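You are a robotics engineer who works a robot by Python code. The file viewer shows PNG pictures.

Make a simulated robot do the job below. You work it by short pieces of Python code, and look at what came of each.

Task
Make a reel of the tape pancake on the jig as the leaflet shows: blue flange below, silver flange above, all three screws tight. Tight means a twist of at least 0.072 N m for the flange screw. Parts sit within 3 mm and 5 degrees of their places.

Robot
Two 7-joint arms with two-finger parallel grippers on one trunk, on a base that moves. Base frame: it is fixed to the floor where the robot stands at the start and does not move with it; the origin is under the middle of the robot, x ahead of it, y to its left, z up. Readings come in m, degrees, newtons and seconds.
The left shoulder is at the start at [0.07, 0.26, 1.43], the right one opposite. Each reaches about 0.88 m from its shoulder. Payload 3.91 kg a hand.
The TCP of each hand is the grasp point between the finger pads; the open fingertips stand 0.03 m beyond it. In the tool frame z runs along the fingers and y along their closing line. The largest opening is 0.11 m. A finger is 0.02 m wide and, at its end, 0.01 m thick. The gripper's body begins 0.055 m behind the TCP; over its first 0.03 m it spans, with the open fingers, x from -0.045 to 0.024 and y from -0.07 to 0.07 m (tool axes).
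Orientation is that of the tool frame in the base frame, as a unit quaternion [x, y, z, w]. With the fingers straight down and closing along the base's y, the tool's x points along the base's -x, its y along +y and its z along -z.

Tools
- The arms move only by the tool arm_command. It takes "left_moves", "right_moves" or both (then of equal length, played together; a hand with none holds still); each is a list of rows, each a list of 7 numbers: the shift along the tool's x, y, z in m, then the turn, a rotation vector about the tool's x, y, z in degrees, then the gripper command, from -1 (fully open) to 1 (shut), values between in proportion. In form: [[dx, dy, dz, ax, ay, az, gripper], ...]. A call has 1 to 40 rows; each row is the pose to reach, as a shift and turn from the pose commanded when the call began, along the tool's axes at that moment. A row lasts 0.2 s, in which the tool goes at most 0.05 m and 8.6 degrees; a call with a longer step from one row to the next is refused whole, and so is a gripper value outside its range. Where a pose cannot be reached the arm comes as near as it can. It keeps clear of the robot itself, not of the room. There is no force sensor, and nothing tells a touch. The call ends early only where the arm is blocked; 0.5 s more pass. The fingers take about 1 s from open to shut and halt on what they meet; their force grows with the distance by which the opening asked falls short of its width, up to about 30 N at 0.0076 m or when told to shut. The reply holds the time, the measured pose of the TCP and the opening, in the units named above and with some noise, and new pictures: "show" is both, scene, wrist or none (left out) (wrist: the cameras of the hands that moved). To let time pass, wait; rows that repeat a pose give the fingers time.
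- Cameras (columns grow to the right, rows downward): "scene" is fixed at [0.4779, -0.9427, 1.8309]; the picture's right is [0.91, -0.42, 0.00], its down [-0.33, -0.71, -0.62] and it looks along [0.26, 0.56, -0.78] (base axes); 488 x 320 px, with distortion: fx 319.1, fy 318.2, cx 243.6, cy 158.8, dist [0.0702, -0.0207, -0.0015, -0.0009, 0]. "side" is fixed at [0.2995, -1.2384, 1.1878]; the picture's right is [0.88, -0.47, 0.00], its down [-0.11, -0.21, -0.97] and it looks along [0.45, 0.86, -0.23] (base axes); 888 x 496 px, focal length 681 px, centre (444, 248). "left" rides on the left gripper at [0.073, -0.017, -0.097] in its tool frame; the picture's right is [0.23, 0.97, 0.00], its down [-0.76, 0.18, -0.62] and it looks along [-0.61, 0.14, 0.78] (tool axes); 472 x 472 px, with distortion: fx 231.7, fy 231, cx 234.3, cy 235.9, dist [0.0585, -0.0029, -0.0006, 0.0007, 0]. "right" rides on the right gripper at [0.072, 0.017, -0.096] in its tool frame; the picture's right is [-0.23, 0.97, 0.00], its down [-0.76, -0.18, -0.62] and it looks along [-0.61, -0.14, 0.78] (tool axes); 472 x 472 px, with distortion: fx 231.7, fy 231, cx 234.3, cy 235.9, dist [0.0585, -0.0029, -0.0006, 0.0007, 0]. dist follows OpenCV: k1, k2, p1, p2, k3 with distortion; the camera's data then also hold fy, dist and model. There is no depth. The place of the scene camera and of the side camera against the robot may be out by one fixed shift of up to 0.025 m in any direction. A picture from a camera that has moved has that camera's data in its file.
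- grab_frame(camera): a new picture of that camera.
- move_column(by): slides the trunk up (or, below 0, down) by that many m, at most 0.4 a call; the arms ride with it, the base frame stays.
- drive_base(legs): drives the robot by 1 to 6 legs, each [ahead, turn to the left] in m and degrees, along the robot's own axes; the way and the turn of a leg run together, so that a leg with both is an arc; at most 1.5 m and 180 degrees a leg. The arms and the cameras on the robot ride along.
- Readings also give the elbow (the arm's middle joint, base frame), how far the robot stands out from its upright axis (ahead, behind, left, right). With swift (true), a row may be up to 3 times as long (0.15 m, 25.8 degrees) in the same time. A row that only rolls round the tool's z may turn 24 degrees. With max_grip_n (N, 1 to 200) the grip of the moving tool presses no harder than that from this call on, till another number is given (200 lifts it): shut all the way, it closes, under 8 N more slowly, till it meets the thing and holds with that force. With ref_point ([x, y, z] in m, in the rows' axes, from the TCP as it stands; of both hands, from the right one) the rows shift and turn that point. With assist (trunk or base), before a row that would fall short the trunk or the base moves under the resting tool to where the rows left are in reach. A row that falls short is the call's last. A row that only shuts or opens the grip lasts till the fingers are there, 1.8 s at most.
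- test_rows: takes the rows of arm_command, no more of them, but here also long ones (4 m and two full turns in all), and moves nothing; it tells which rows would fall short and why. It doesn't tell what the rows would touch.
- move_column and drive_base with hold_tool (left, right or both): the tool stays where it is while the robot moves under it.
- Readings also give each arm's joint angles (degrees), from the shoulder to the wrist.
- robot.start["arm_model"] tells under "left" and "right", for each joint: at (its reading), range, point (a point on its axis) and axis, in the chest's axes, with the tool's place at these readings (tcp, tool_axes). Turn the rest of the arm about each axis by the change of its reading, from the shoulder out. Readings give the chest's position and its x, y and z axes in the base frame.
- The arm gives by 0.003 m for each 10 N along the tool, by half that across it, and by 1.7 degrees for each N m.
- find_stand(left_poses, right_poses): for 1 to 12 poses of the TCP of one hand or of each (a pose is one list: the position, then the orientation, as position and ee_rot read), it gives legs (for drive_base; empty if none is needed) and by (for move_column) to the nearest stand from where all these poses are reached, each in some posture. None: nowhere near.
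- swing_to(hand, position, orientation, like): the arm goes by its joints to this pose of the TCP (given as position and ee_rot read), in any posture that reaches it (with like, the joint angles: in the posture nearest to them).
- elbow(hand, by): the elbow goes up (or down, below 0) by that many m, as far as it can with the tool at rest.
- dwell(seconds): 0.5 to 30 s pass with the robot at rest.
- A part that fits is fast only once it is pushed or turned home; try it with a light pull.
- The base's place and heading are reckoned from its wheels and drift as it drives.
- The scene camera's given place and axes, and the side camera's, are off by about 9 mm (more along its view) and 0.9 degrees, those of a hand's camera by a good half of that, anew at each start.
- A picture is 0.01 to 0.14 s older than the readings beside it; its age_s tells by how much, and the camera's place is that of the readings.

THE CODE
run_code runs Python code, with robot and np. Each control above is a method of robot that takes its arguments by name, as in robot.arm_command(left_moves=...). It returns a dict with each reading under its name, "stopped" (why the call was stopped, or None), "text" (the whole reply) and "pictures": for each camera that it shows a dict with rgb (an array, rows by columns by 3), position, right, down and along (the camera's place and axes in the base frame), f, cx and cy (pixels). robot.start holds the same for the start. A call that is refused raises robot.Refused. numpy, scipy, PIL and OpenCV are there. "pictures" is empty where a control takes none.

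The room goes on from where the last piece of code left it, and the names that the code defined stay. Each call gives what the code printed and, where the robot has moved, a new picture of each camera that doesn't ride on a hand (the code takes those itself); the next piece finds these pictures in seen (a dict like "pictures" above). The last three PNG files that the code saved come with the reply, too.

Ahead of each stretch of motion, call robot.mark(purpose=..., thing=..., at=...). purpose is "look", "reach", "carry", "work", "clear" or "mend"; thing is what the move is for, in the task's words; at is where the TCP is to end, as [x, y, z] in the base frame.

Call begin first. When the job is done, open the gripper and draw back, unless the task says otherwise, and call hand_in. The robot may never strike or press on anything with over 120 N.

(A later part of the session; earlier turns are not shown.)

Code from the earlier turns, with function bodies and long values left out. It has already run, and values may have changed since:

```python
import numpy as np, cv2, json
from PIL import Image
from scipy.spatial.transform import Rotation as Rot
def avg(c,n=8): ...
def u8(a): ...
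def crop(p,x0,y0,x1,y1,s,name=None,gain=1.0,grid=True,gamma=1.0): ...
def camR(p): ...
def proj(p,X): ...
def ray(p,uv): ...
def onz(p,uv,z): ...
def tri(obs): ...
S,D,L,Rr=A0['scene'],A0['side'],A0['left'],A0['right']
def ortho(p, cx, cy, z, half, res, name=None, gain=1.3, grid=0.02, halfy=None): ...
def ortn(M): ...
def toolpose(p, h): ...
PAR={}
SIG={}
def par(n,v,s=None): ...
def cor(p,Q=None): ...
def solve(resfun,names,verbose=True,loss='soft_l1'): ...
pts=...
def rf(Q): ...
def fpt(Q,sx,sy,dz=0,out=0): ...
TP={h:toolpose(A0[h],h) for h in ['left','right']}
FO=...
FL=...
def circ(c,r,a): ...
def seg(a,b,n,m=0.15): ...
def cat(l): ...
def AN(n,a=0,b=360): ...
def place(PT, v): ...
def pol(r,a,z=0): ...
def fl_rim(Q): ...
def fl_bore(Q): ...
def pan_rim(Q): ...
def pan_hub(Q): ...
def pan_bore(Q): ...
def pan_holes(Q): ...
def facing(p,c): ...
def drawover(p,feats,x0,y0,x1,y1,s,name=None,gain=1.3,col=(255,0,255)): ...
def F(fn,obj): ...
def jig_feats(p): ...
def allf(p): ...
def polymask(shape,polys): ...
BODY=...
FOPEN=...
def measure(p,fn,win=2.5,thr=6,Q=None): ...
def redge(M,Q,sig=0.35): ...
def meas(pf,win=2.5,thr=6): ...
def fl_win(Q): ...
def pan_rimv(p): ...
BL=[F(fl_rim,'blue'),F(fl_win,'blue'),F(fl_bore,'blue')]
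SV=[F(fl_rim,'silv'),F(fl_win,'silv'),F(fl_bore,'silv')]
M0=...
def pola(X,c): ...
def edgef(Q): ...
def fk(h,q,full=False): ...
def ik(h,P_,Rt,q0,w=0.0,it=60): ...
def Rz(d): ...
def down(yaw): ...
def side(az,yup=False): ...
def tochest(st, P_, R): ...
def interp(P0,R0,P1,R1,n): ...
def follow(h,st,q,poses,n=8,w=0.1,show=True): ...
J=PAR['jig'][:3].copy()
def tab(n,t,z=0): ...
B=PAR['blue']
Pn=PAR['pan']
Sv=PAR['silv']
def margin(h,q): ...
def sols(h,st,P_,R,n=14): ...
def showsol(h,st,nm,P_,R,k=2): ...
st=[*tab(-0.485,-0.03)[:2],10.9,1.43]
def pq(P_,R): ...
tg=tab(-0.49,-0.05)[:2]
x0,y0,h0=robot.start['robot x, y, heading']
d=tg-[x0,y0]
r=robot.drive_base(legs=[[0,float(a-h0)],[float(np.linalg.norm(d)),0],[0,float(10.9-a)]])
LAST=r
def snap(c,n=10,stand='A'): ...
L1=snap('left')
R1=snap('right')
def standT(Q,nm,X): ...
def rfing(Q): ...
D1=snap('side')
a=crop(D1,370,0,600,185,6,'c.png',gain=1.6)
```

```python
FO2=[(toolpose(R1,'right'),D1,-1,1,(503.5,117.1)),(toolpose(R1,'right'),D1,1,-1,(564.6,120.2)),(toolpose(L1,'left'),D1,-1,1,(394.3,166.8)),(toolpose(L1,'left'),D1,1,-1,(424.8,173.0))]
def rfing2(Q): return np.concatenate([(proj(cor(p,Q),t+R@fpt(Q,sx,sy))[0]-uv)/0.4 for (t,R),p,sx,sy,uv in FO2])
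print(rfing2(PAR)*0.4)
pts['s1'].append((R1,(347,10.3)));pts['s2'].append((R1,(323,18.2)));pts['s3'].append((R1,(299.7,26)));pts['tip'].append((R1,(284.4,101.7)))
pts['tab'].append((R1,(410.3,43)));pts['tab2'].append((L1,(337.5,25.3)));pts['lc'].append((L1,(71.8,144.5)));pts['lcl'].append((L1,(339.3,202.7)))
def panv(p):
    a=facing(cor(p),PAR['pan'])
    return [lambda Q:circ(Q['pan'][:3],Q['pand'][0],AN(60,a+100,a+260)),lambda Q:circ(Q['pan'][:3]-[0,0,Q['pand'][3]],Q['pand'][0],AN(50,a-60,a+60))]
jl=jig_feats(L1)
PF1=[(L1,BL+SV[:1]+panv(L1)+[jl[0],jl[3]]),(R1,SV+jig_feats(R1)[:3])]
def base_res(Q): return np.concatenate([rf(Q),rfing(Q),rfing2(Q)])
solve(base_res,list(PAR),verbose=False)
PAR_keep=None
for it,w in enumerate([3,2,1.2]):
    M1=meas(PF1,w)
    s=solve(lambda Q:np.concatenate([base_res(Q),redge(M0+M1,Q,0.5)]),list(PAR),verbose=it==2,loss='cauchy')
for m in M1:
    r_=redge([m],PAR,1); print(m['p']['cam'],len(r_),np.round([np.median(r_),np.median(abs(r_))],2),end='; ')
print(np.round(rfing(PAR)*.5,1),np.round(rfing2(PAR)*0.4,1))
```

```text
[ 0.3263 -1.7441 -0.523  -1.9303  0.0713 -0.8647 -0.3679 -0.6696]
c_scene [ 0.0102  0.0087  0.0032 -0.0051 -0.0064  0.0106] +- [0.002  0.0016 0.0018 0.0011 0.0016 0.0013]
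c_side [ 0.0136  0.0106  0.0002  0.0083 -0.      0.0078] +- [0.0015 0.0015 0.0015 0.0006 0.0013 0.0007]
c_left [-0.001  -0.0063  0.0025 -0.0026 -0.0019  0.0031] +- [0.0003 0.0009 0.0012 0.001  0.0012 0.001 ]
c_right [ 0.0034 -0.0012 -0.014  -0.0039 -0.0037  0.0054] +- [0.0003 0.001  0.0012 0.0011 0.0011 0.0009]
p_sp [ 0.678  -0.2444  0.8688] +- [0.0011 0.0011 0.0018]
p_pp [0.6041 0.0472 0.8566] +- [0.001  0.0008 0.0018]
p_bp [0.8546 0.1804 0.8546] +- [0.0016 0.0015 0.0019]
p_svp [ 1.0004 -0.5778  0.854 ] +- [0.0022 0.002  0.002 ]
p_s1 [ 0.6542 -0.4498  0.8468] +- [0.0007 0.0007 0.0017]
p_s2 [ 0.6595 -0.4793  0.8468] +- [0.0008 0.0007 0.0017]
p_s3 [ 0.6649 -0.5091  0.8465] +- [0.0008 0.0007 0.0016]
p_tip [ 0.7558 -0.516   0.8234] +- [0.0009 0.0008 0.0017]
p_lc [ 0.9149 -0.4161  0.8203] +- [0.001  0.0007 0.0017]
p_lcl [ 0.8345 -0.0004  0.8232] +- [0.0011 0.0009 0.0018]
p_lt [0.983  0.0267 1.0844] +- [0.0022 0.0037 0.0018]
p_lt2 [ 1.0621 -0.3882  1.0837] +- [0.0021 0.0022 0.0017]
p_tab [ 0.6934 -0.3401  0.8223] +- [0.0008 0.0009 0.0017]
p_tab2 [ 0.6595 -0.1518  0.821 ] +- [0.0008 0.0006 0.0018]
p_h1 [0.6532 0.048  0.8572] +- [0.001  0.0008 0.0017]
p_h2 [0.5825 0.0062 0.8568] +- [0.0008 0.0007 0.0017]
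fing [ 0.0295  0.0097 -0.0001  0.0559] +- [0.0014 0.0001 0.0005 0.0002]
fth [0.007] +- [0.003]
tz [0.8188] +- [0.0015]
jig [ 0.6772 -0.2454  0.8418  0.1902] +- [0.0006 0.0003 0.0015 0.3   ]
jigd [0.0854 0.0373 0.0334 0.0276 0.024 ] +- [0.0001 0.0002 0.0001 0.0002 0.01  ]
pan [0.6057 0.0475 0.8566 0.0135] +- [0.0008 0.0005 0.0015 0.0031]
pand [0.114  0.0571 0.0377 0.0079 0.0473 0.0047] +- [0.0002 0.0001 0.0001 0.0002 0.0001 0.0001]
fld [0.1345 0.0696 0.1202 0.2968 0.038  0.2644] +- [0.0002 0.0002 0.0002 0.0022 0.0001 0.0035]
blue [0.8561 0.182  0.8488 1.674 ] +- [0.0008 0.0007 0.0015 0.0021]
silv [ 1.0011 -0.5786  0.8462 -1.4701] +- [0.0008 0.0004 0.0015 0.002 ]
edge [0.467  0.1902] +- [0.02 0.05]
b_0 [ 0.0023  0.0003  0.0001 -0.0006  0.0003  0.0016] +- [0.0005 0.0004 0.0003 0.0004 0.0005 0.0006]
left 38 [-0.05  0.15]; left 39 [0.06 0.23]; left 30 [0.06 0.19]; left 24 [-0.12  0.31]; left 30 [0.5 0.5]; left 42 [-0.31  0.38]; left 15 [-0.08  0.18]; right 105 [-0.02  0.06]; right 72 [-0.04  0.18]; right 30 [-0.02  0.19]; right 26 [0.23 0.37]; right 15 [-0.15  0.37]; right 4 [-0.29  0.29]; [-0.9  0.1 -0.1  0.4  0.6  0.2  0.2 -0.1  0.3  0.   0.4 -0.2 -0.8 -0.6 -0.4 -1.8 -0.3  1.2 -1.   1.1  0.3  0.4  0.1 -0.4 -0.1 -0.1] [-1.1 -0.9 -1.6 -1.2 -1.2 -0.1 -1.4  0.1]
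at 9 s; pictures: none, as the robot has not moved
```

```python
def cor(p,Q=None):
    Q=Q or PAR
    d=Q['c_'+p['cam']]; R=camR(p); q=dict(p)
    pos=p['position']+R.T@d[:3]; R2=Rot.from_rotvec(d[3:]).as_matrix().T@R
    if p.get('dev'):
        b=Q['d_'+p['dev']]; Rb=Rot.from_rotvec(b[3:]).as_matrix(); o=p['tp']
        pos=o+Rb@(pos-o)+b[:3]; R2=R2@Rb.T
    if p.get('stand'):
        b=Q['b_'+p['stand']]; Rb=Rot.from_rotvec(b[3:]).as_matrix(); o=np.array([0.68,-0.245,0.85])
        pos=o+Rb@(pos-o)+b[:3]; R2=R2@Rb.T
    q['position']=pos; q['right'],q['down'],q['along']=R2
    return q
def adddev(p,nm,s=0.0008,a=0.002):
    p['dev']=nm; p['tp'],p['tR']=toolpose(p,p['cam']); par('d_'+nm,np.zeros(6),[s]*3+[a]*3)
def toolw(p,X,Q=None):
    # tool point -> world, by the tool pose of picture p
    Q=Q or PAR
    W=np.asarray(X)@p['tR'].T
    if p.get('dev'):
        b=Q['d_'+p['dev']]; W=W@Rot.from_rotvec(b[3:]).as_matrix().T+b[:3]
    W=W+p['tp']
    if p.get('stand'):
        b=Q['b_'+p['stand']]; o=np.array([0.68,-0.245,0.85]); W=o+(W-o)@Rot.from_rotvec(b[3:]).as_matrix().T+b[:3]
    return W
for p,nm in ((L,'L0'),(Rr,'R0'),(L1,'L1'),(R1,'R1')): adddev(p,nm)
HP={'left':L,'right':Rr}
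def rfing(Q):
    r=[]
    for h,p,sx,sy,uv in FO: r.append((proj(cor(p,Q),toolw(HP[h],fpt(Q,sx,sy),Q))[0]-uv)/0.35)
    for h,p,sx,sy,uv in FL:
        a,b=proj(cor(p,Q),toolw(HP[h],[fpt(Q,sx,sy),fpt(Q,sx,sy,0.055)],Q)); d=(b-a)/np.linalg.norm(b-a)
        r.append([(d[0]*(uv[1]-a[1])-d[1]*(uv[0]-a[0]))/0.5])
    return np.concatenate(r)
FO2=[(R1,D1,-1,1,(503.5,117.1)),(R1,D1,1,-1,(564.6,120.2)),(L1,D1,-1,1,(394.3,166.8)),(L1,D1,1,-1,(424.8,173.0))]
def rfing2(Q): return np.concatenate([(proj(cor(p,Q),toolw(hp,fpt(Q,sx,sy),Q))[0]-uv)/0.4 for hp,p,sx,sy,uv in FO2])
for it,w in enumerate([1.5,1.2]):
    M1=meas(PF1,w)
    s=solve(lambda Q:np.concatenate([base_res(Q),redge(M0+M1,Q,0.6)]),list(PAR),verbose=False,loss='soft_l1')
def showpar(pre=('p_',)):
    for n in PAR:
        if not n.startswith(pre): print(n,PAR[n])
showpar()
for m in M0+M1:
    r_=redge([m],PAR,1); print(m['p']['cam'],len(r_),np.round([np.median(r_),np.median(abs(r_))],2),end='; ')
print(np.round(rfing(PAR)*.35,1),np.round(rfing2(PAR)*0.4,1))
for k in pts: print(k,[np.round(proj(cor(p),PAR['p_'+k])[0]-uv,1) for p,uv in pts[k]])
```

```text
c_scene [ 0.0086  0.0086  0.0058 -0.0049 -0.0058  0.008 ]
c_side [ 0.0144  0.0085  0.0026  0.0069 -0.0018  0.0069]
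c_left [-0.0012 -0.0059  0.0022  0.0004 -0.0006  0.0022]
c_right [ 0.0029 -0.0015 -0.0138 -0.004  -0.0014  0.0026]
fing [ 0.0296  0.0097 -0.0001  0.0559]
fth [0.007]
tz [0.8198]
jig [ 0.6763 -0.2456  0.8427  0.1902]
jigd [0.0853 0.0371 0.0333 0.0275 0.024 ]
pan [0.6046 0.0472 0.8567 0.0148]
pand [0.1142 0.0572 0.0377 0.0073 0.0474 0.0047]
fld [0.1343 0.0695 0.1198 0.2973 0.0379 0.2643]
blue [0.8547 0.1819 0.8486 1.6741]
silv [ 1.0006 -0.5769  0.8471 -1.468 ]
edge [0.467  0.1902]
b_0 [ 0.0018  0.0004  0.0006 -0.0003  0.0001  0.0005]
d_L0 [-0.     -0.0001 -0.     -0.0011  0.0011  0.0011]
d_R0 [ 0.      0.0002  0.0008 -0.0028 -0.     -0.001 ]
d_L1 [-0.0007 -0.0003 -0.0004  0.0014 -0.0015 -0.0014]
d_R1 [ 0.0006  0.0003 -0.0003  0.0024 -0.0002 -0.0004]
left 78 [-0.02  0.16]; left 66 [0.01 0.16]; left 30 [0.02 0.19]; left 100 [0.01 0.12]; left 60 [0.01 0.09]; left 30 [0.   0.06]; left 30 [-0.01  0.08]; left 38 [0.03 0.18]; left 19 [-0.18  0.19]; right 45 [0.18 0.23]; right 13 [0.11 0.12]; right 36 [-0.45  0.45]; right 29 [-0.02  0.12]; right 20 [0.04 0.16]; right 66 [0.09 0.19]; right 24 [0.08 0.12]; right 15 [0.05 0.11]; right 33 [-0.03  0.12]; scene 90 [0.05 0.09]; scene 60 [-0.02  0.12]; scene 118 [0.04 0.08]; scene 72 [-0.03  0.11]; scene 25 [-0.08  0.08]; scene 30 [0.08 0.09]; scene 35 [0.76 0.8 ]; scene 37 [-0.13  0.15]; scene 85 [0.02 0.11]; scene 24 [-0.01  0.06]; scene 16 [-0.05  0.05]; scene 29 [-0.02  0.14]; side 81 [-0.1  0.2]; side 88 [-0.2   0.47]; side 64 [0.15 0.45]; side 60 [0.33 0.36]; side 55 [-0.22  0.24]; side 59 [-0.1   0.22]; side 76 [-0.01  0.17]; side 22 [0.06 0.08]; side 16 [0.49 0.5 ]; side 32 [0.1  0.13]; left 39 [-0.18  0.24]; left 39 [0.07 0.28]; left 30 [-0.07  0.21]; left 25 [-0.11  0.23]; left 28 [0.46 0.46]; left 42 [-0.17  0.23]; left 15 [0.01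 0.18]; right 105 [0.04 0.08]; right 72 [-0.01  0.17]; right 30 [-0.    0.19]; right 26 [0.16 0.27]; right 14 [-0.17  0.25]; right 4 [-0.32  0.32]; [-0.7 -0.1  0.1  0.3  0.5  0.3  0.  -0.   0.2  0.1  0.3  0.  -0.3 -0.  -0.1 -1.2  0.1  0.8 -0.5  0.7  0.1 -0.3  0.  -0.3 -0.1 -0.1] [ 0.  -0.3 -0.3 -0.  -0.8  0.2 -1.1  0.7]
sp [array([-0.4, -0.6]), array([-0.2,  0.3]), array([-0.1,  0.7])]
pp [array([-0.2, -0.1]), array([-0.4,  0.2]), array([-0.1,  0.2])]
bp [array([0.2, 0.1]), array([-0.3,  0.1]), array([-0. ,  0.2])]
svp [array([0.1, 0. ]), array([-0.,  0.])]
s1 [array([-0.3, -0.3]), array([0.4, 0.2]), array([0.1, 0.5]), array([ 0. , -0.3])]
s2 [array([-0.1, -0.4]), array([-0. ,  0.2]), array([-0. ,  0.6]), array([-0. , -0.1])]
s3 [array([ 0.1, -0.3]), array([-0.2,  0.1]), array([0. , 0.4]), array([-0.1, -0. ])]
tip [array([-0.3,  0.1]), array([ 0.1, -0. ]), array([-0. , -0.1]), array([0. , 0.1])]
lc [array([0.4, 0.7]), array([-0.1, -0.1]), array([0.1, 0. ])]
lcl [array([0.4, 0.2]), array([-0.2, -0.2]), array([-0.2, -0.3]), array([ 0.1, -0.8]), array([-0.2,  1.1])]
lt [array([0.4, 0. ]), array([-0.2, -0. ])]
lt2 [array([0.4, 0. ]), array([-0.2,  0. ])]
tab [array([-0.2, -0.1]), array([0.7, 0.2]), array([0.3, 0.7]), array([-0. , -0.6])]
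tab2 [array([ 0.1, -0.7]), array([-0.7,  1. ]), array([0.3, 0.3])]
h1 [array([-0. ,  0.3]), array([-0.1, -0.3]), array([0.1, 0.1]), array([-0.1, -0.1])]
h2 [array([ 0.1, -0.1]), array([-0.1, -0. ]), array([-0.3, -0.1]), array([ 0.3, -0.1])]
at 9 s; pictures: none, as the robot has not moved
```

```python
CMD={'left':[*toolpose(L1,'left'),0.11],'right':[*toolpose(R1,'right'),0.11]}
def gval(o): return float(np.clip(1-2*o/0.11,-1,1))
def plan(h,wps,v=0.04,w=7.5,smooth=True):
    # wps: (P,R,opening[,v]) ; gives the poses row by row
    P0,R0,o0=CMD[h]; seq=[(P0,np.zeros(3),o0)]; Rs=[R0]
    Pp,Rp,op=P0,R0,o0
    for wp in wps:
        P1=np.array(wp[0],float) if wp[0] is not None else Pp; R1=wp[1] if wp[1] is not None else Rp; o1=op if wp[2] is None else wp[2]
        vv=wp[3] if len(wp)>3 else v
        ang=np.degrees(np.linalg.norm(Rot.from_matrix(R1@Rp.T).as_rotvec()))
        n=max(1,int(np.ceil(max(np.linalg.norm(P1-Pp)/vv,ang/w)-1e-6)))
        for i,(p,R) in enumerate(interp(Pp,Rp,P1,R1,n)):
            seq.append((p,None,op+(o1-op)*(i+1)/n)); Rs.append(R)
        Pp,Rp,op=P1,R1,o1
    Ps=np.array([s[0] for s in seq]); os_=np.array([s[2] for s in seq]); qs=Rot.from_matrix(np.array(Rs)).as_quat()
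    for i in range(1,len(qs)):
        if qs[i]@qs[i-1]<0: qs[i]*=-1
    if smooth and len(Ps)>2:
        def sm(a):
            a=np.concatenate([a[:1],a[:1],a,a[-1:],a[-1:]]); return (a[:-2]+2*a[1:-1]+a[2:])[0:]/4
        Ps,os_,qs=sm(Ps),sm(os_),sm(qs)
    return [(p,Rot.from_quat(q).as_matrix(),o) for p,q,o in zip(Ps[1:],qs[1:],os_[1:])]
def torows(h,seq):
    P0,R0,_=CMD[h]
    return [[float(x) for x in np.r_[R0.T@(p-P0),np.degrees(Rot.from_matrix(R0.T@R).as_rotvec()),gval(o)]] for p,R,o in seq]
def run(seqs,test=False,quiet=False,**kw):
    global LAST
    n=max(len(s) for s in seqs.values())
    seqs={h:s+[s[-1]]*(n-len(s)) for h,s in seqs.items()}
    args={h+'_moves':torows(h,s) for h,s in seqs.items()}
    if test:
        r=robot.test_rows(**args); print(n,'rows:',r['text']); return r
    r=robot.arm_command(**args,**kw); LAST=r
    if r['stopped']: print('STOPPED',r['stopped']); print(r['text'])
    else:
        for h,s in seqs.items(): CMD[h]=list(s[-1])
    if not quiet:
        for h in seqs: status(h,r)
    return r
def where(h):
    p=robot.grab_frame(camera=h)['pictures'][h]; return toolpose(p,h)
def status(h,r=None):
    r=r or LAST; t,R=where(h)
    print(h,'t',r['t'],'at',t,'read',np.array(r[h+'_position']),'off cmd mm',np.round((t-CMD[h][0])*1e3,1),'deg',np.round(np.degrees(Rot.from_matrix(R@CMD[h][1].T).as_rotvec()),2),'open',r[h+'_opening'],'q',r[h+'_joint angles'],'chest z',r['chest position'][2])
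def go(h,wps,test=False,v=0.04,w=7.5,smooth=True,**kw): return run({h:plan(h,wps,v,w,smooth)},test=test,**kw)
def fmask(p,h,o):
    # mask of own fingers and body in a hand picture
    q=cor(p); polys=[BODY[h]]
    for sy in (-1,1):
        for z0,z1,th in ((0.0305,0.0,0.0095),(0.002,-0.055,0.015)):
            X=[[sx*0.011,sy*(o/2+dy),z] for sx in(-1,1) for dy in(-0.001,th) for z in(z0,z1)]
            uv=proj(q,toolw(p,X)); polys.append(cv2.convexHull(np.round(uv).astype(np.int32))[:,0])
    m=polymask(p['rgb'].shape,polys); return cv2.erode(m,np.ones((5,5),np.uint8))
def hsnap(h,nm,n=10,o=None):
    p=avg(h,n); p['cam']=h; adddev(p,nm,0.0004,0.001); p['open']=LAST[h+'_opening'] if o is None else o
    p['mask']=fmask(p,h,p['open']); return p
B=PAR['blue']; aB=np.degrees(B[3])+120
gB=np.r_[B[:2],0]+pol(0.127,np.radians(aB)); print(gB,aB)
wps=[(gB+[0,0,0.93],down(aB-270),0.042)]
r=go('left',wps,test=True)
```

```text
[0.7519 0.1074 0.    ] 215.92007542926012
11 rows: left hand would fall short: row 3, 4, 5, 6, 7, 8, 9, 10, 11 (row 3: the arm would meet the robot's body; short by 0.037 m and 7.0 degrees; another posture of the arm reaches the last pose; with assist the robot looks for a place from which the rows are in reach)
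at 9 s; pictures: scene, side
```

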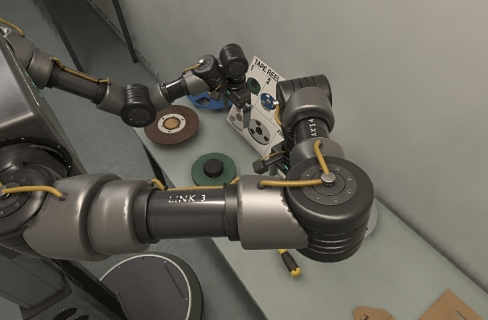

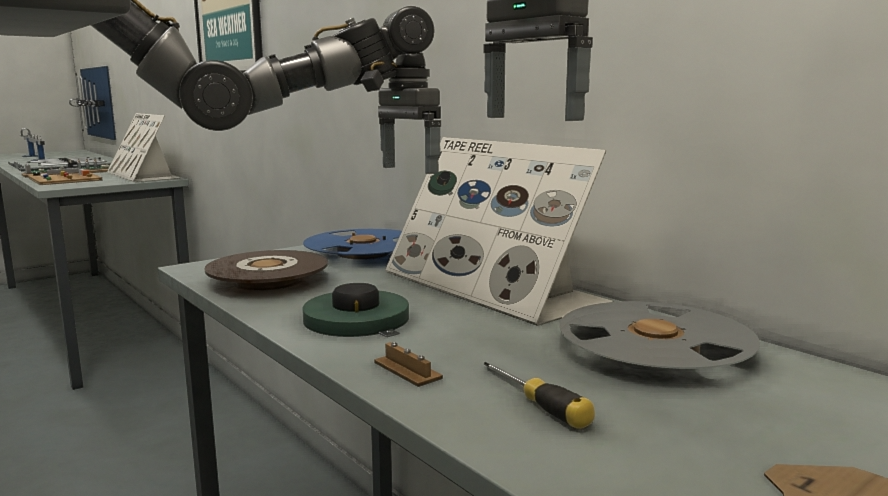

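```python
def tst(h,wps,nm=''):
    o=CMD[h][2]; seq=[(np.array(w[0],float),w[1],o) for w in wps]
    r=robot.test_rows(**{h+'_moves':torows(h,seq)}); print(nm,r['text']); return r
J=PAR['jig'][:3].copy()
gJ=np.r_[J[:2],0]+pol(0.127,np.radians(190.9))
yB=aB-270
tail=[(gB+[0,0,0.93],down(yB)),(gB+[0,0,0.865],down(yB)),(gB+[0,0,0.915],down(yB)),(gJ+[0,0,0.915],down(-79.1)),(gJ+[0,0,0.86],down(-79.1)),(gJ+[0,0,0.90],down(-79.1))]
r=tst('left',[([0.775,-0.07,0.99],down(11))]+tail,'a'); print(r.keys())
r=tst('left',[([0.78,-0.1,1.0],down(0))]+tail,'b')
r=tst('left',[([0.76,0.0,0.96],down(0))]+tail,'c')
```

```text
a left hand would fall short: row 5 (row 5: the arm would meet the robot's body; short by 0.197 m and 11.0 degrees; another posture of the arm reaches the last pose; with assist the robot looks for a place from which the rows are in reach)
dict_keys(['stopped', 'text', 'left hand would fall short', 'pictures'])
b left hand would fall short: row 5 (row 5: the arm would meet the robot's body; short by 0.202 m and 12.0 degrees; another posture of the arm reaches the last pose; with assist the robot looks for a place from which the rows are in reach)
c every row is in reach
at 9 s; pictures: scene, side
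```

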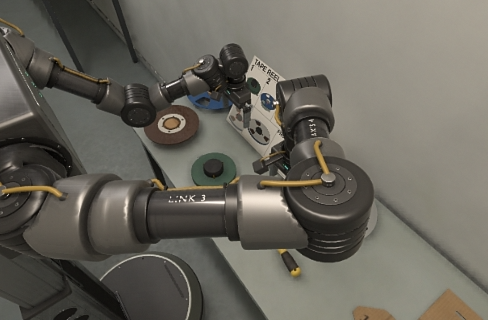

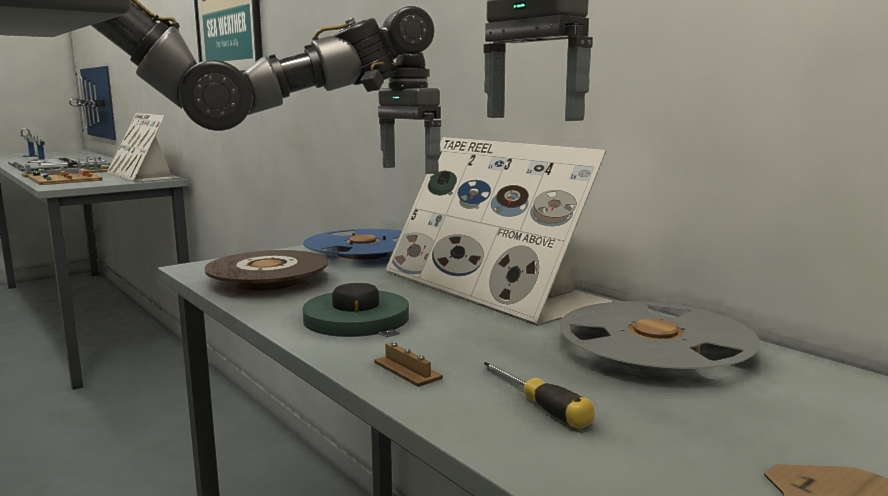

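```python
wps=[([0.76,0.0,0.96],down(0),0.07),(gB+[0,0,0.905],down(yB),0.042)]
seq=plan('left',wps)
r=run({'left':seq},test=True)
if not r.get('left hand would fall short'):
    robot.mark(purpose='reach',thing='blue flange',at=[float(gB[0]),float(gB[1]),0.866])
    r=run({'left':seq})
    L2=hsnap('left','L2')
    drawover(L2,allf(L2),0,0,472,340,3,'a.png')
```

```text
17 rows: every row is in reach
STOPPED stopped in row 3 (left hand): the arm was blocked (arm near the robot's body); the commanded pose is now the measured one
t: 9.7
left_position: [0.7876, -0.2109, 1.076]
left_ee_rot: [-0.095, 0.996, 0.0, 0.0]
left_opening: 0.0987
left_joint angles: [40.4, -13.7, -14.4, 71.5, -1.8, -113.8, 21.1]
left_elbow: [0.4946, -0.1658, 1.1691]
right_position: [0.7611, -0.6045, 1.1763]
right_ee_rot: [-0.097, 0.995, 0.0, 0.0]
right_opening: 0.11
right_joint angles: [100.1, 43.7, -103.5, 105.8, -81.8, 5.3, 151.7]
right_elbow: [0.6552, -0.8095, 1.476]
left joints allow a turn about the tool's z of: [0.0, -170.0]
trunk travel left (down, up): [-0.94, 0.0]
robot x, y, heading: [0.2041, -0.3924, 11.1]
stands out: [0.658, 0.284, 0.328, 0.575]
chest position: [0.2024, -0.3902, 1.4304]
chest axes: [[0.9812, 0.193, -0.0001], [-0.193, 0.9812, 0.0008], [0.0003, -0.0008, 1.0]]
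stopped in row 3 (left hand): the arm was blocked (arm near the robot's body); the commanded pose is now the measured one
left t 9.7 at [ 0.786  -0.2117  1.0765] read [ 0.7876 -0.2109  1.076 ] off cmd mm [-1.8  4.3 -3.7] deg [ 0.01  0.07 -0.37] open 0.0987 q [40.4, -13.7, -14.4, 71.5, -1.8, -113.8, 21.1] chest z 1.4304
at 10 s; pictures: scene, side, a.png
```

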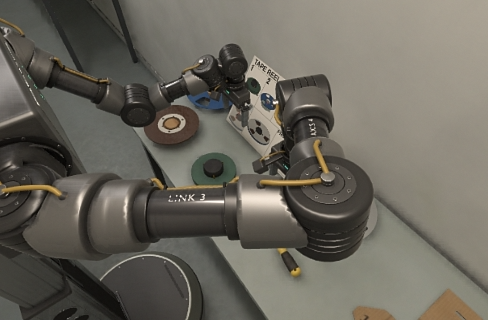

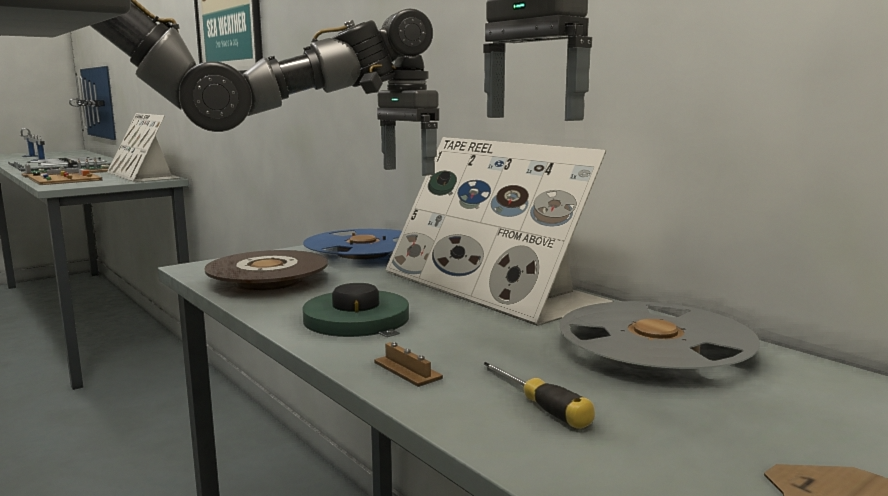

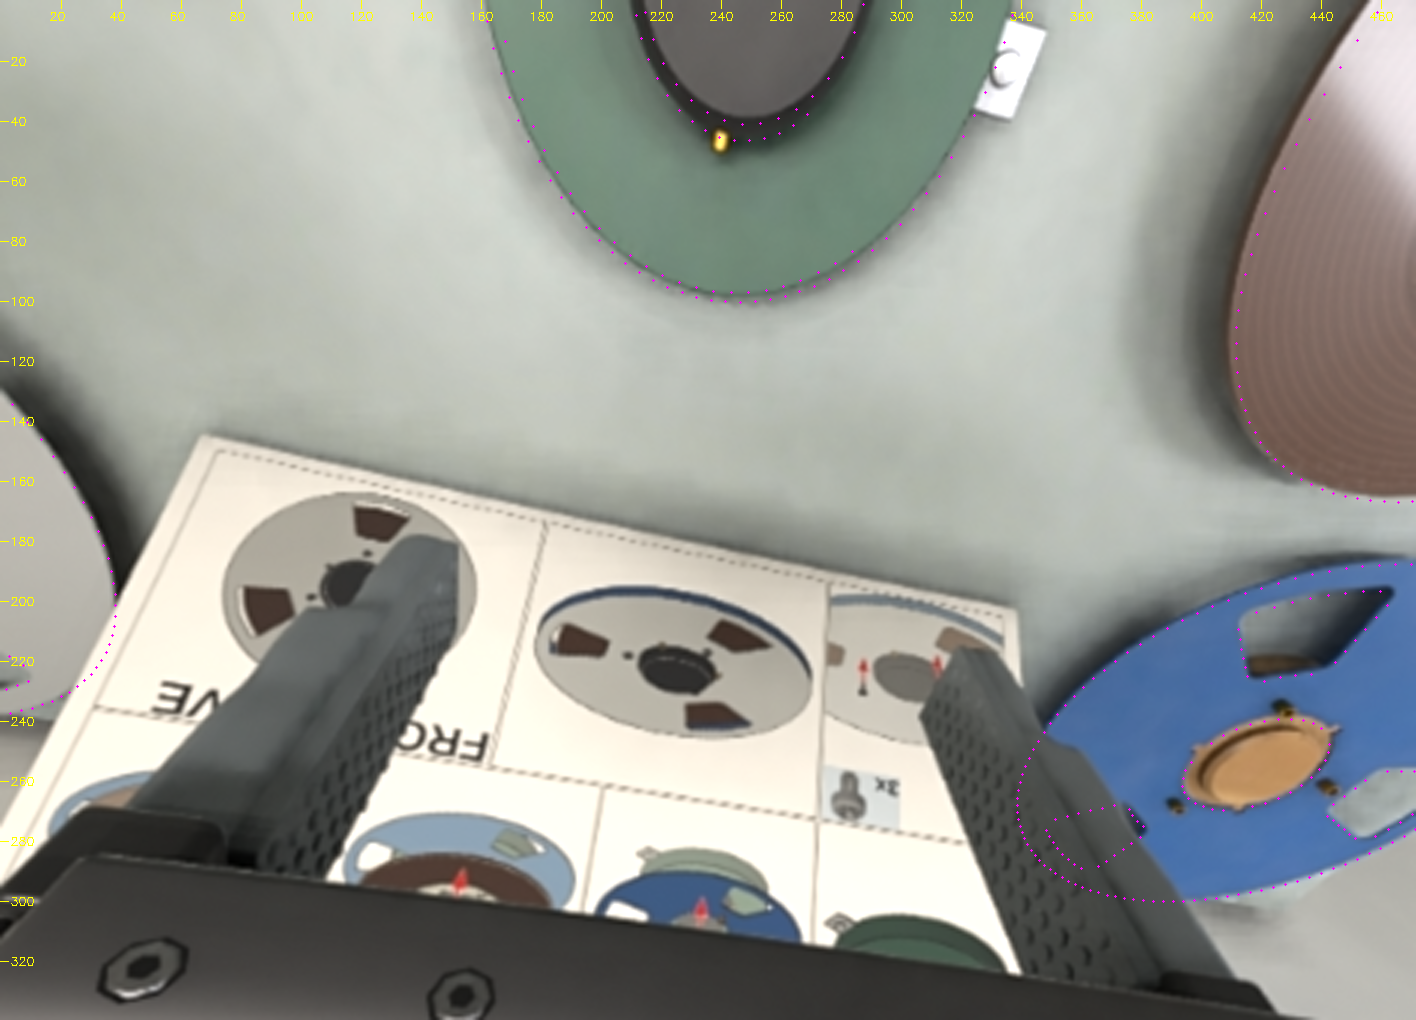

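```python
t,R=where('left'); CMD['left']=[(t+np.array(LAST['left_position']))/2,R,0.0987]
wps=[([0.79,-0.18,0.99],down(20),0.08),([0.775,-0.03,0.93],down(12),0.06),(gB+[0,0,0.905],down(yB),0.042)]
seq=plan('left',wps)
st=[0.2032,-0.391,11.15,1.43]
q=np.array(LAST['left_joint angles'])
for p_,R_,o in seq:
    q,e=ik('left',*tochest(st,p_,R_),q,0.0,25); print(np.round(q),end=' ')
r=run({'left':seq},test=True)
if not r.get('left hand would fall short'):
    robot.mark(purpose='reach',thing='blue flange',at=[float(gB[0]),float(gB[1]),0.866])
    r=run({'left':seq})
    L3=hsnap('left','L3')
    drawover(L3,allf(L3),0,0,472,340,3,'a.png')
```

```text
[  40.  -13.  -14.   71.   -2. -113.   21.] [  39.  -12.  -14.   69.   -1. -110.   22.] [  38.  -11.  -14.   66.   -0. -105.   24.] [  37.  -10.  -13.   63.    0. -101.   24.] [ 37.  -8. -11.  61.  -1. -99.  22.] [ 36.  -6.  -8.  61.  -2. -98.  19.] [ 36.  -5.  -5.  59.  -4. -96.  15.] [ 36.  -3.  -3.  57.  -6. -94.  12.] [ 37.  -1.  -1.  55.  -8. -91.   9.] [ 37.   1.   1.  53. -12. -90.   4.] [ 38.   2.   3.  52. -16. -89.  -1.] [ 38.   4.   4.  50. -20. -88.  -7.] [ 39.   5.   5.  48. -24. -87. -12.] [ 40.   7.   5.  45. -27. -85. -17.] [ 41.   9.   5.  42. -31. -83. -22.] [ 42.  11.   4.  39. -34. -80. -28.] [ 44.  13.   3.  34. -36. -77. -34.] [ 46.  14.   1.  31. -36. -75. -39.] [ 46.  15.   1.  30. -37. -74. -41.] 19 rows: every row is in reach
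left t 14.4 at [0.75   0.1096 0.9059] read [0.7506 0.1095 0.9055] off cmd mm [-1.9  2.2  0.9] deg [-0.11 -0.19  0.12] open 0.042 q [45.4, 14.7, 1.7, 31.2, -37.1, -74.6, -40.8] chest z 1.4306
at 14 s; pictures: scene, side, a.png
```

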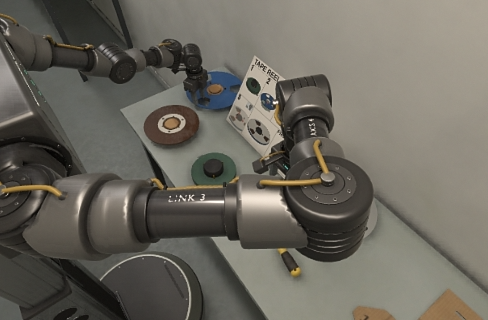

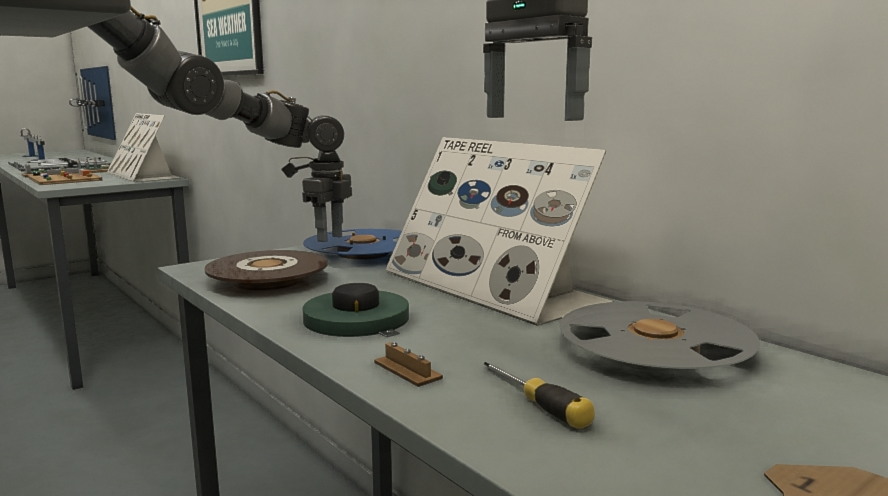

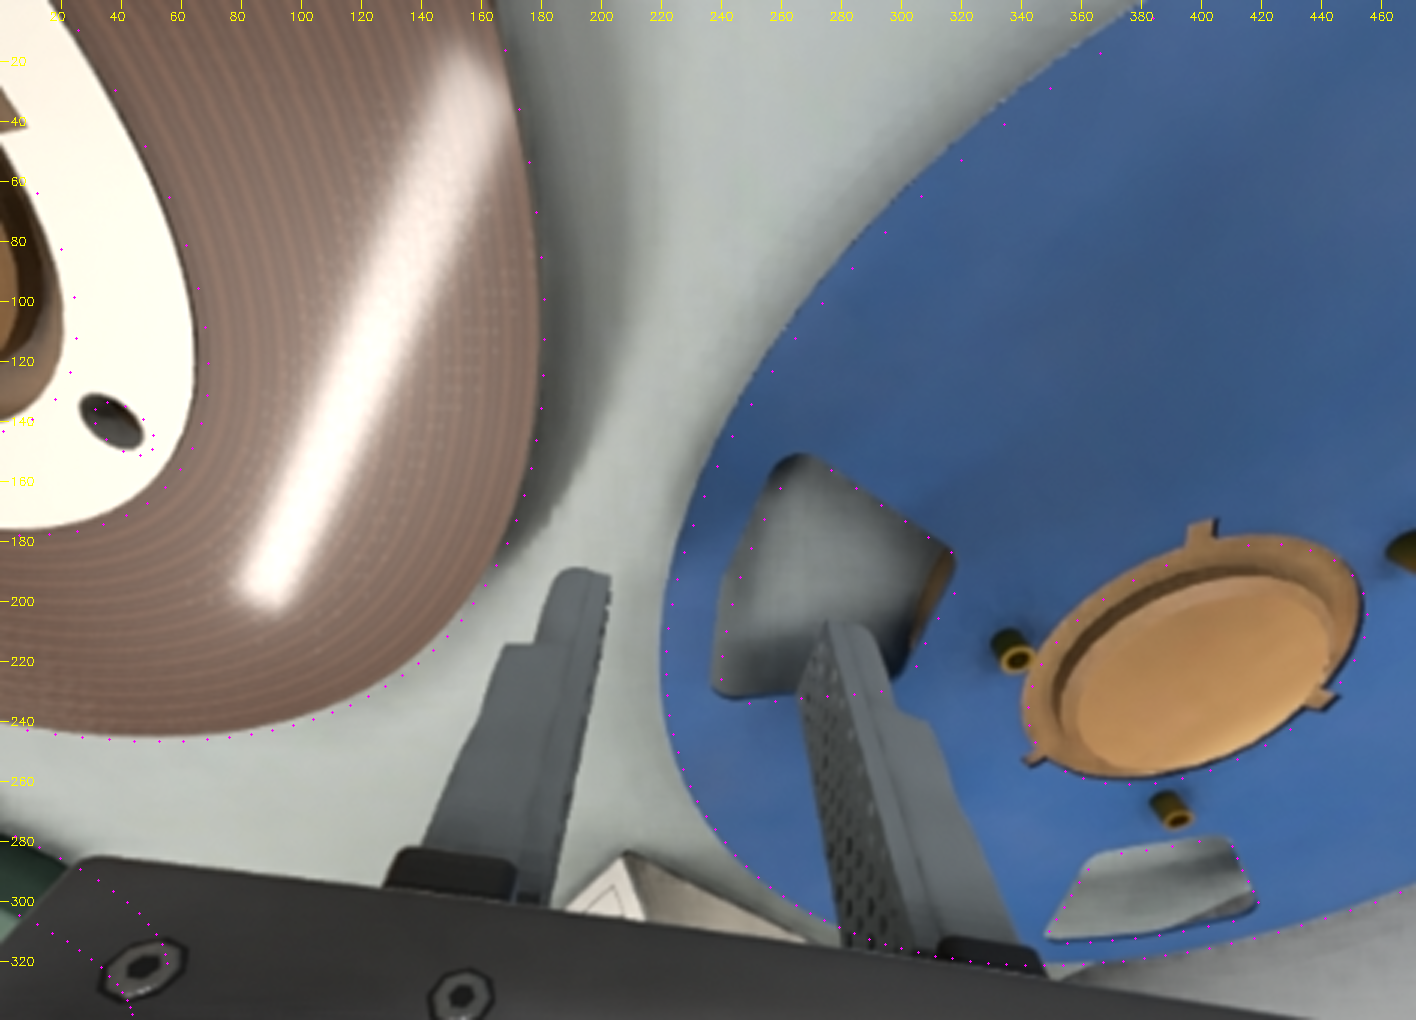

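```python
par('flt',[0.0015],[0.0007])
def sil(fn,obj,p,sgn,thick):
    # silhouette of a plate: lower edge where the wall faces the camera. sgn: +1 if right of tangent is free air
    def f(Q):
        X,T=place(fn(Q),Q[obj]); s=sgn(len(X)) if callable(sgn) else sgn
        m=np.stack([T[:,1],-T[:,0],0*T[:,0]],1)*np.reshape(s,(-1,1))
        vis=((p['position']-X)*m).sum(1)>0
        X=X.copy(); X[vis,2]-=thick(Q); return X,T
    return f
def fl_rim(Q): return circ([0,0,0],Q['fld'][0],AN(150))
def fl_win(Q):
    R_,ri,ro,h,_,hi=Q['fld']; l=[]
    for k in range(3):
        a=k*2*np.pi/3  # run round the hole counter-clockwise
        l+=[seg(pol(ri,a-hi),pol(ro,a-h),7,.2),seg(pol(ro,a+h),pol(ri,a+hi),7,.2),circ([0,0,0],ro,a+np.linspace(-.7,.7,8)*h)]
        X,T=circ([0,0,0],ri,a+np.linspace(-.55,.55,4)*hi); l.append((X,-T))
    return cat(l)
ft=lambda Q:Q['flt'][0]; pt_=lambda Q:Q['pand'][3]
def flf(obj,p,k=3): return [sil(fl_rim,obj,p,1,ft),sil(fl_win,obj,p,-1,ft),sil(fl_bore,obj,p,-1,ft)][:k]
def panf(obj,p,k=4): return [sil(pan_rim,obj,p,1,pt_),F(pan_hub,obj),F(pan_holes,obj),F(pan_bore,obj)][:k]
for p in (L,Rr,L1,R1,L2,L3): SIG['d_'+p['dev']]=np.array([.001]*3+[.0012]*3)
jl2=jig_feats(L2)
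PFA=[(L,flf('blue',L)+panf('pan',L)+jig_feats(L)[:2]),(Rr,flf('blue',Rr,1)+panf('pan',Rr,3)+jig_feats(Rr)),
     (S,flf('blue',S,2)+flf('silv',S)+panf('pan',S,2)+jig_feats(S)),(D,flf('blue',D,1)+flf('silv',D,2)+panf('pan',D,2)+jig_feats(D)),
     (L1,flf('blue',L1)+flf('silv',L1,1)+panf('pan',L1,1)+[jl[0],jl[3]]),(R1,flf('silv',R1)+jig_feats(R1)[:3])]
PFB=[(L2,flf('blue',L2)+flf('silv',L2,1)+panf('pan',L2,1)+[jl2[0],jl2[3]]),(L3,flf('blue',L3)+panf('pan',L3,3))]
for w in (5,3,2):
    Mb=meas(PFB,w); solve(lambda Q:redge(Mb,Q,0.6),['d_L2','d_L3'],verbose=False,loss='cauchy')
for w in (2,1.3):
    MA=meas(PFA+PFB,w)
    s=solve(lambda Q:np.concatenate([base_res(Q),redge(MA,Q,0.6)]),[n for n in PAR if n not in('edge','fth')],verbose=False,loss='cauchy')
showpar()
def rep(M):
    for m in M:
        r_=redge([m],PAR,1); print(m['p'].get('dev',m['p']['cam']),len(r_),'%.2f %.2f'%(np.median(r_),np.median(abs(r_))),end='; ')
    print()
rep(MA); print(np.round(rfing(PAR)*.35,1),np.round(rfing2(PAR)*0.4,1))
drawover(L3,flf('blue',L3)+panf('pan',L3)+[toolw(L3,[[sx*.0097,sy*.021,.0296] for sx in(-1,1) for sy in (-1,1)])],170,130,472,340,5,'a.png');
```

```text
c_scene [ 0.009   0.012   0.007  -0.0024 -0.0072  0.0049]
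c_side [ 0.0166  0.0112  0.0037  0.0093 -0.0049  0.0039]
c_left [-0.0016 -0.0055  0.0018  0.0022  0.002   0.0029]
c_right [ 0.0025 -0.0019 -0.0138 -0.006   0.0009  0.0023]
fing [ 0.0296  0.0097 -0.      0.056 ]
fth [0.007]
tz [0.8196]
jig [ 0.675  -0.2461  0.8426  0.1902]
jigd [0.0852 0.0372 0.033  0.0275 0.024 ]
pan [0.6026 0.0466 0.8563 0.0163]
pand [0.1147 0.0573 0.0378 0.0035 0.0476 0.0048]
fld [0.1336 0.0684 0.1204 0.3029 0.0383 0.2714]
blue [0.8519 0.1819 0.8503 1.6767]
silv [ 0.9997 -0.576   0.8486 -1.4663]
edge [0.467  0.1902]
b_0 [ 0.0006 -0.001   0.0002 -0.0003 -0.      0.0034]
d_L0 [ 0.0002  0.0004  0.0007 -0.0009  0.      0.0005]
d_R0 [-0.0002 -0.0004 -0.0002 -0.0011 -0.0001 -0.0004]
d_L1 [-0.0013 -0.0006  0.      0.0007  0.0006 -0.0003]
d_R1 [ 0.      0.0006 -0.001   0.001   0.      0.0005]
d_L2 [ 0.0006 -0.      0.0005  0.0003 -0.0004  0.0008]
d_L3 [ 0.0006  0.0001  0.0002 -0.     -0.0001 -0.0009]
flt [0.0019]
L0 98 -0.03 0.11; L0 71 0.00 0.14; L0 30 -0.08 0.13; L0 100 0.10 0.13; L0 60 -0.06 0.10; L0 30 0.08 0.12; L0 30 -0.01 0.06; L0 38 0.05 0.17; L0 19 -0.15 0.20; R0 57 0.08 0.21; R0 52 0.14 0.19; R0 29 -0.18 0.18; R0 20 0.10 0.10; R0 67 0.07 0.17; R0 24 0.07 0.07; R0 15 0.03 0.07; R0 34 -0.14 0.14; scene 113 0.03 0.11; scene 66 -0.03 0.11; scene 146 0.00 0.06; scene 78 0.01 0.07; scene 25 -0.02 0.10; scene 67 0.09 0.15; scene 37 -0.09 0.10; scene 86 0.02 0.09; scene 24 0.04 0.07; scene 16 -0.01 0.05; scene 30 -0.07 0.14; side 100 0.07 0.17; side 106 -0.13 0.21; side 73 0.22 0.23; side 80 0.16 0.30; side 59 0.02 0.30; side 78 -0.09 0.19; side 22 0.06 0.10; side 16 0.48 0.50; side 31 0.05 0.07; L1 48 0.04 0.10; L1 42 -0.18 0.19; L1 30 -0.10 0.31; L1 34 -0.04 0.10; L1 33 0.07 0.14; L1 42 -0.02 0.10; L1 15 0.00 0.11; R1 127 0.01 0.07; R1 78 0.09 0.11; R1 30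 0.01 0.24; R1 27 0.09 0.25; R1 14 -0.15 0.17; R1 4 -0.37 0.37; L2 54 0.02 0.09; L2 41 -0.11 0.13; L2 30 -0.21 0.34; L2 26 -0.04 0.09; L2 32 0.07 0.11; L2 41 -0.00 0.14; L2 14 0.15 0.15; L3 62 -0.02 0.12; L3 45 0.03 0.11; L3 29 0.05 0.30; L3 37 -0.18 0.40; L3 18 0.17 0.20; L3 10 -0.20 0.20; 
[-0.6 -0.1  0.1  0.1  0.2  0.2 -0.2 -0.2  0.   0.1  0.1 -0.1 -0.1  0.   0.  -1.2  0.5  0.5 -0.1  0.4  0.4 -0.2  0.1 -0.1 -0.1 -0. ] [ 0.1 -0.3 -0.3 -0.2 -0.  -0.1 -0.3  0.3]
at 14 s; pictures: a.png
```

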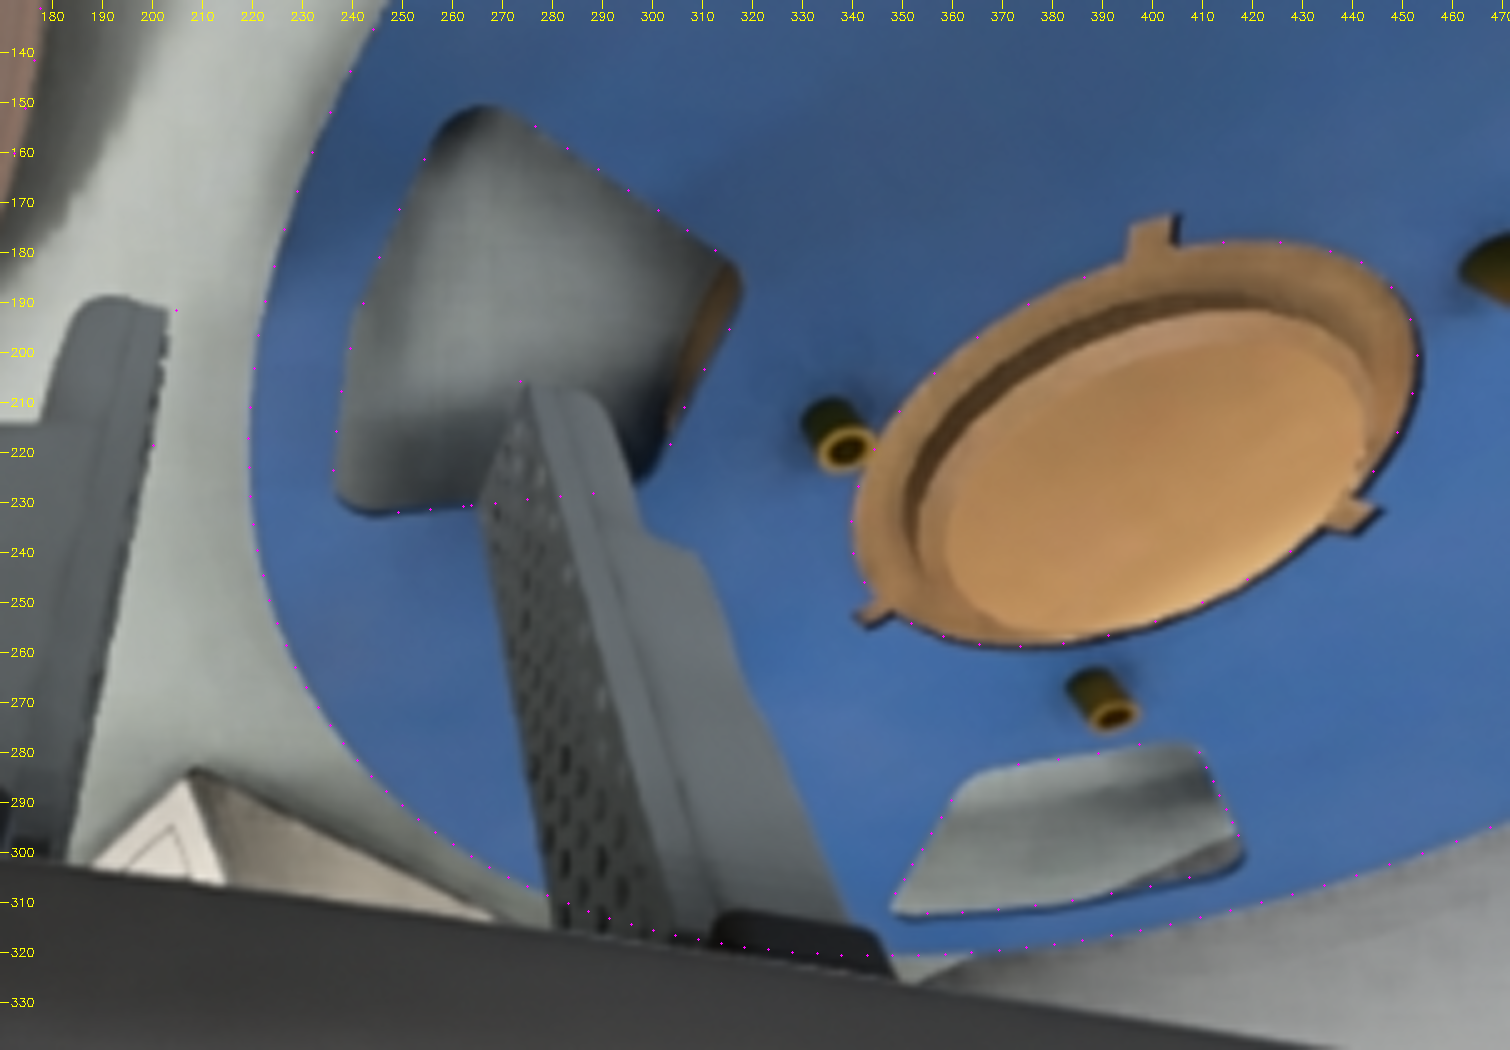

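```python
def resync(h,p): CMD[h][0]=toolw(p,[0,0,0.]); 
resync('left',L3)
B=PAR['blue'].copy(); aB=np.degrees(B[3])+120; yB=aB-270
gB=np.r_[B[:2],0]+pol(0.127,np.radians(aB)); zg=B[2]-0.011+0.0296; print(gB,zg)
robot.mark(purpose='reach',thing='blue flange',at=[float(gB[0]),float(gB[1]),float(zg)])
seq=plan('left',[(gB+[0,0,zg],down(yB),0.034)],v=0.015)
seq+=[(seq[-1][0],seq[-1][1],0.0)]*3
r=run({'left':seq})
L4=hsnap('left','L4')
if not r['stopped'] and 0.008<r['left_opening']<0.017:
    robot.mark(purpose='carry',thing='blue flange',at=[float(gJ[0]),float(gJ[1]),0.863])
    r=go('left',[(gB+[0,0,zg+0.018],None,0.0)],v=0.006)
    L5=hsnap('left','L5'); D5=snap('side')
    a=crop(L4,150,60,472,340,3,gain=1.3);b=crop(L5,150,60,472,340,3,gain=1.3); Image.fromarray(np.hstack([a,b])).save('a.png')
    crop(D5,280,190,420,280,8,'b.png',gain=1.4)
```

```text
[0.7492 0.1071 0.    ] 0.8688579364791789
left t 16.9 at [0.7493 0.1062 0.8686] read [0.7493 0.1064 0.8682] off cmd mm [ 0.1 -0.9 -0.2] deg [-0.19 -0.05  0.09] open 0.0136 q [49.3, 13.2, -1.9, 16.3, -24.0, -64.1, -51.9] chest z 1.4306
left t 18.4 at [0.7495 0.1046 0.8869] read [0.7504 0.1044 0.8864] off cmd mm [ 0.3 -2.5  0.1] deg [-0.21  0.26  0.08] open 0.0132 q [47.1, 14.2, -1.3, 24.5, -32.3, -69.6, -44.1] chest z 1.4306
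at 18 s; pictures: scene, side, a.png, b.png
```

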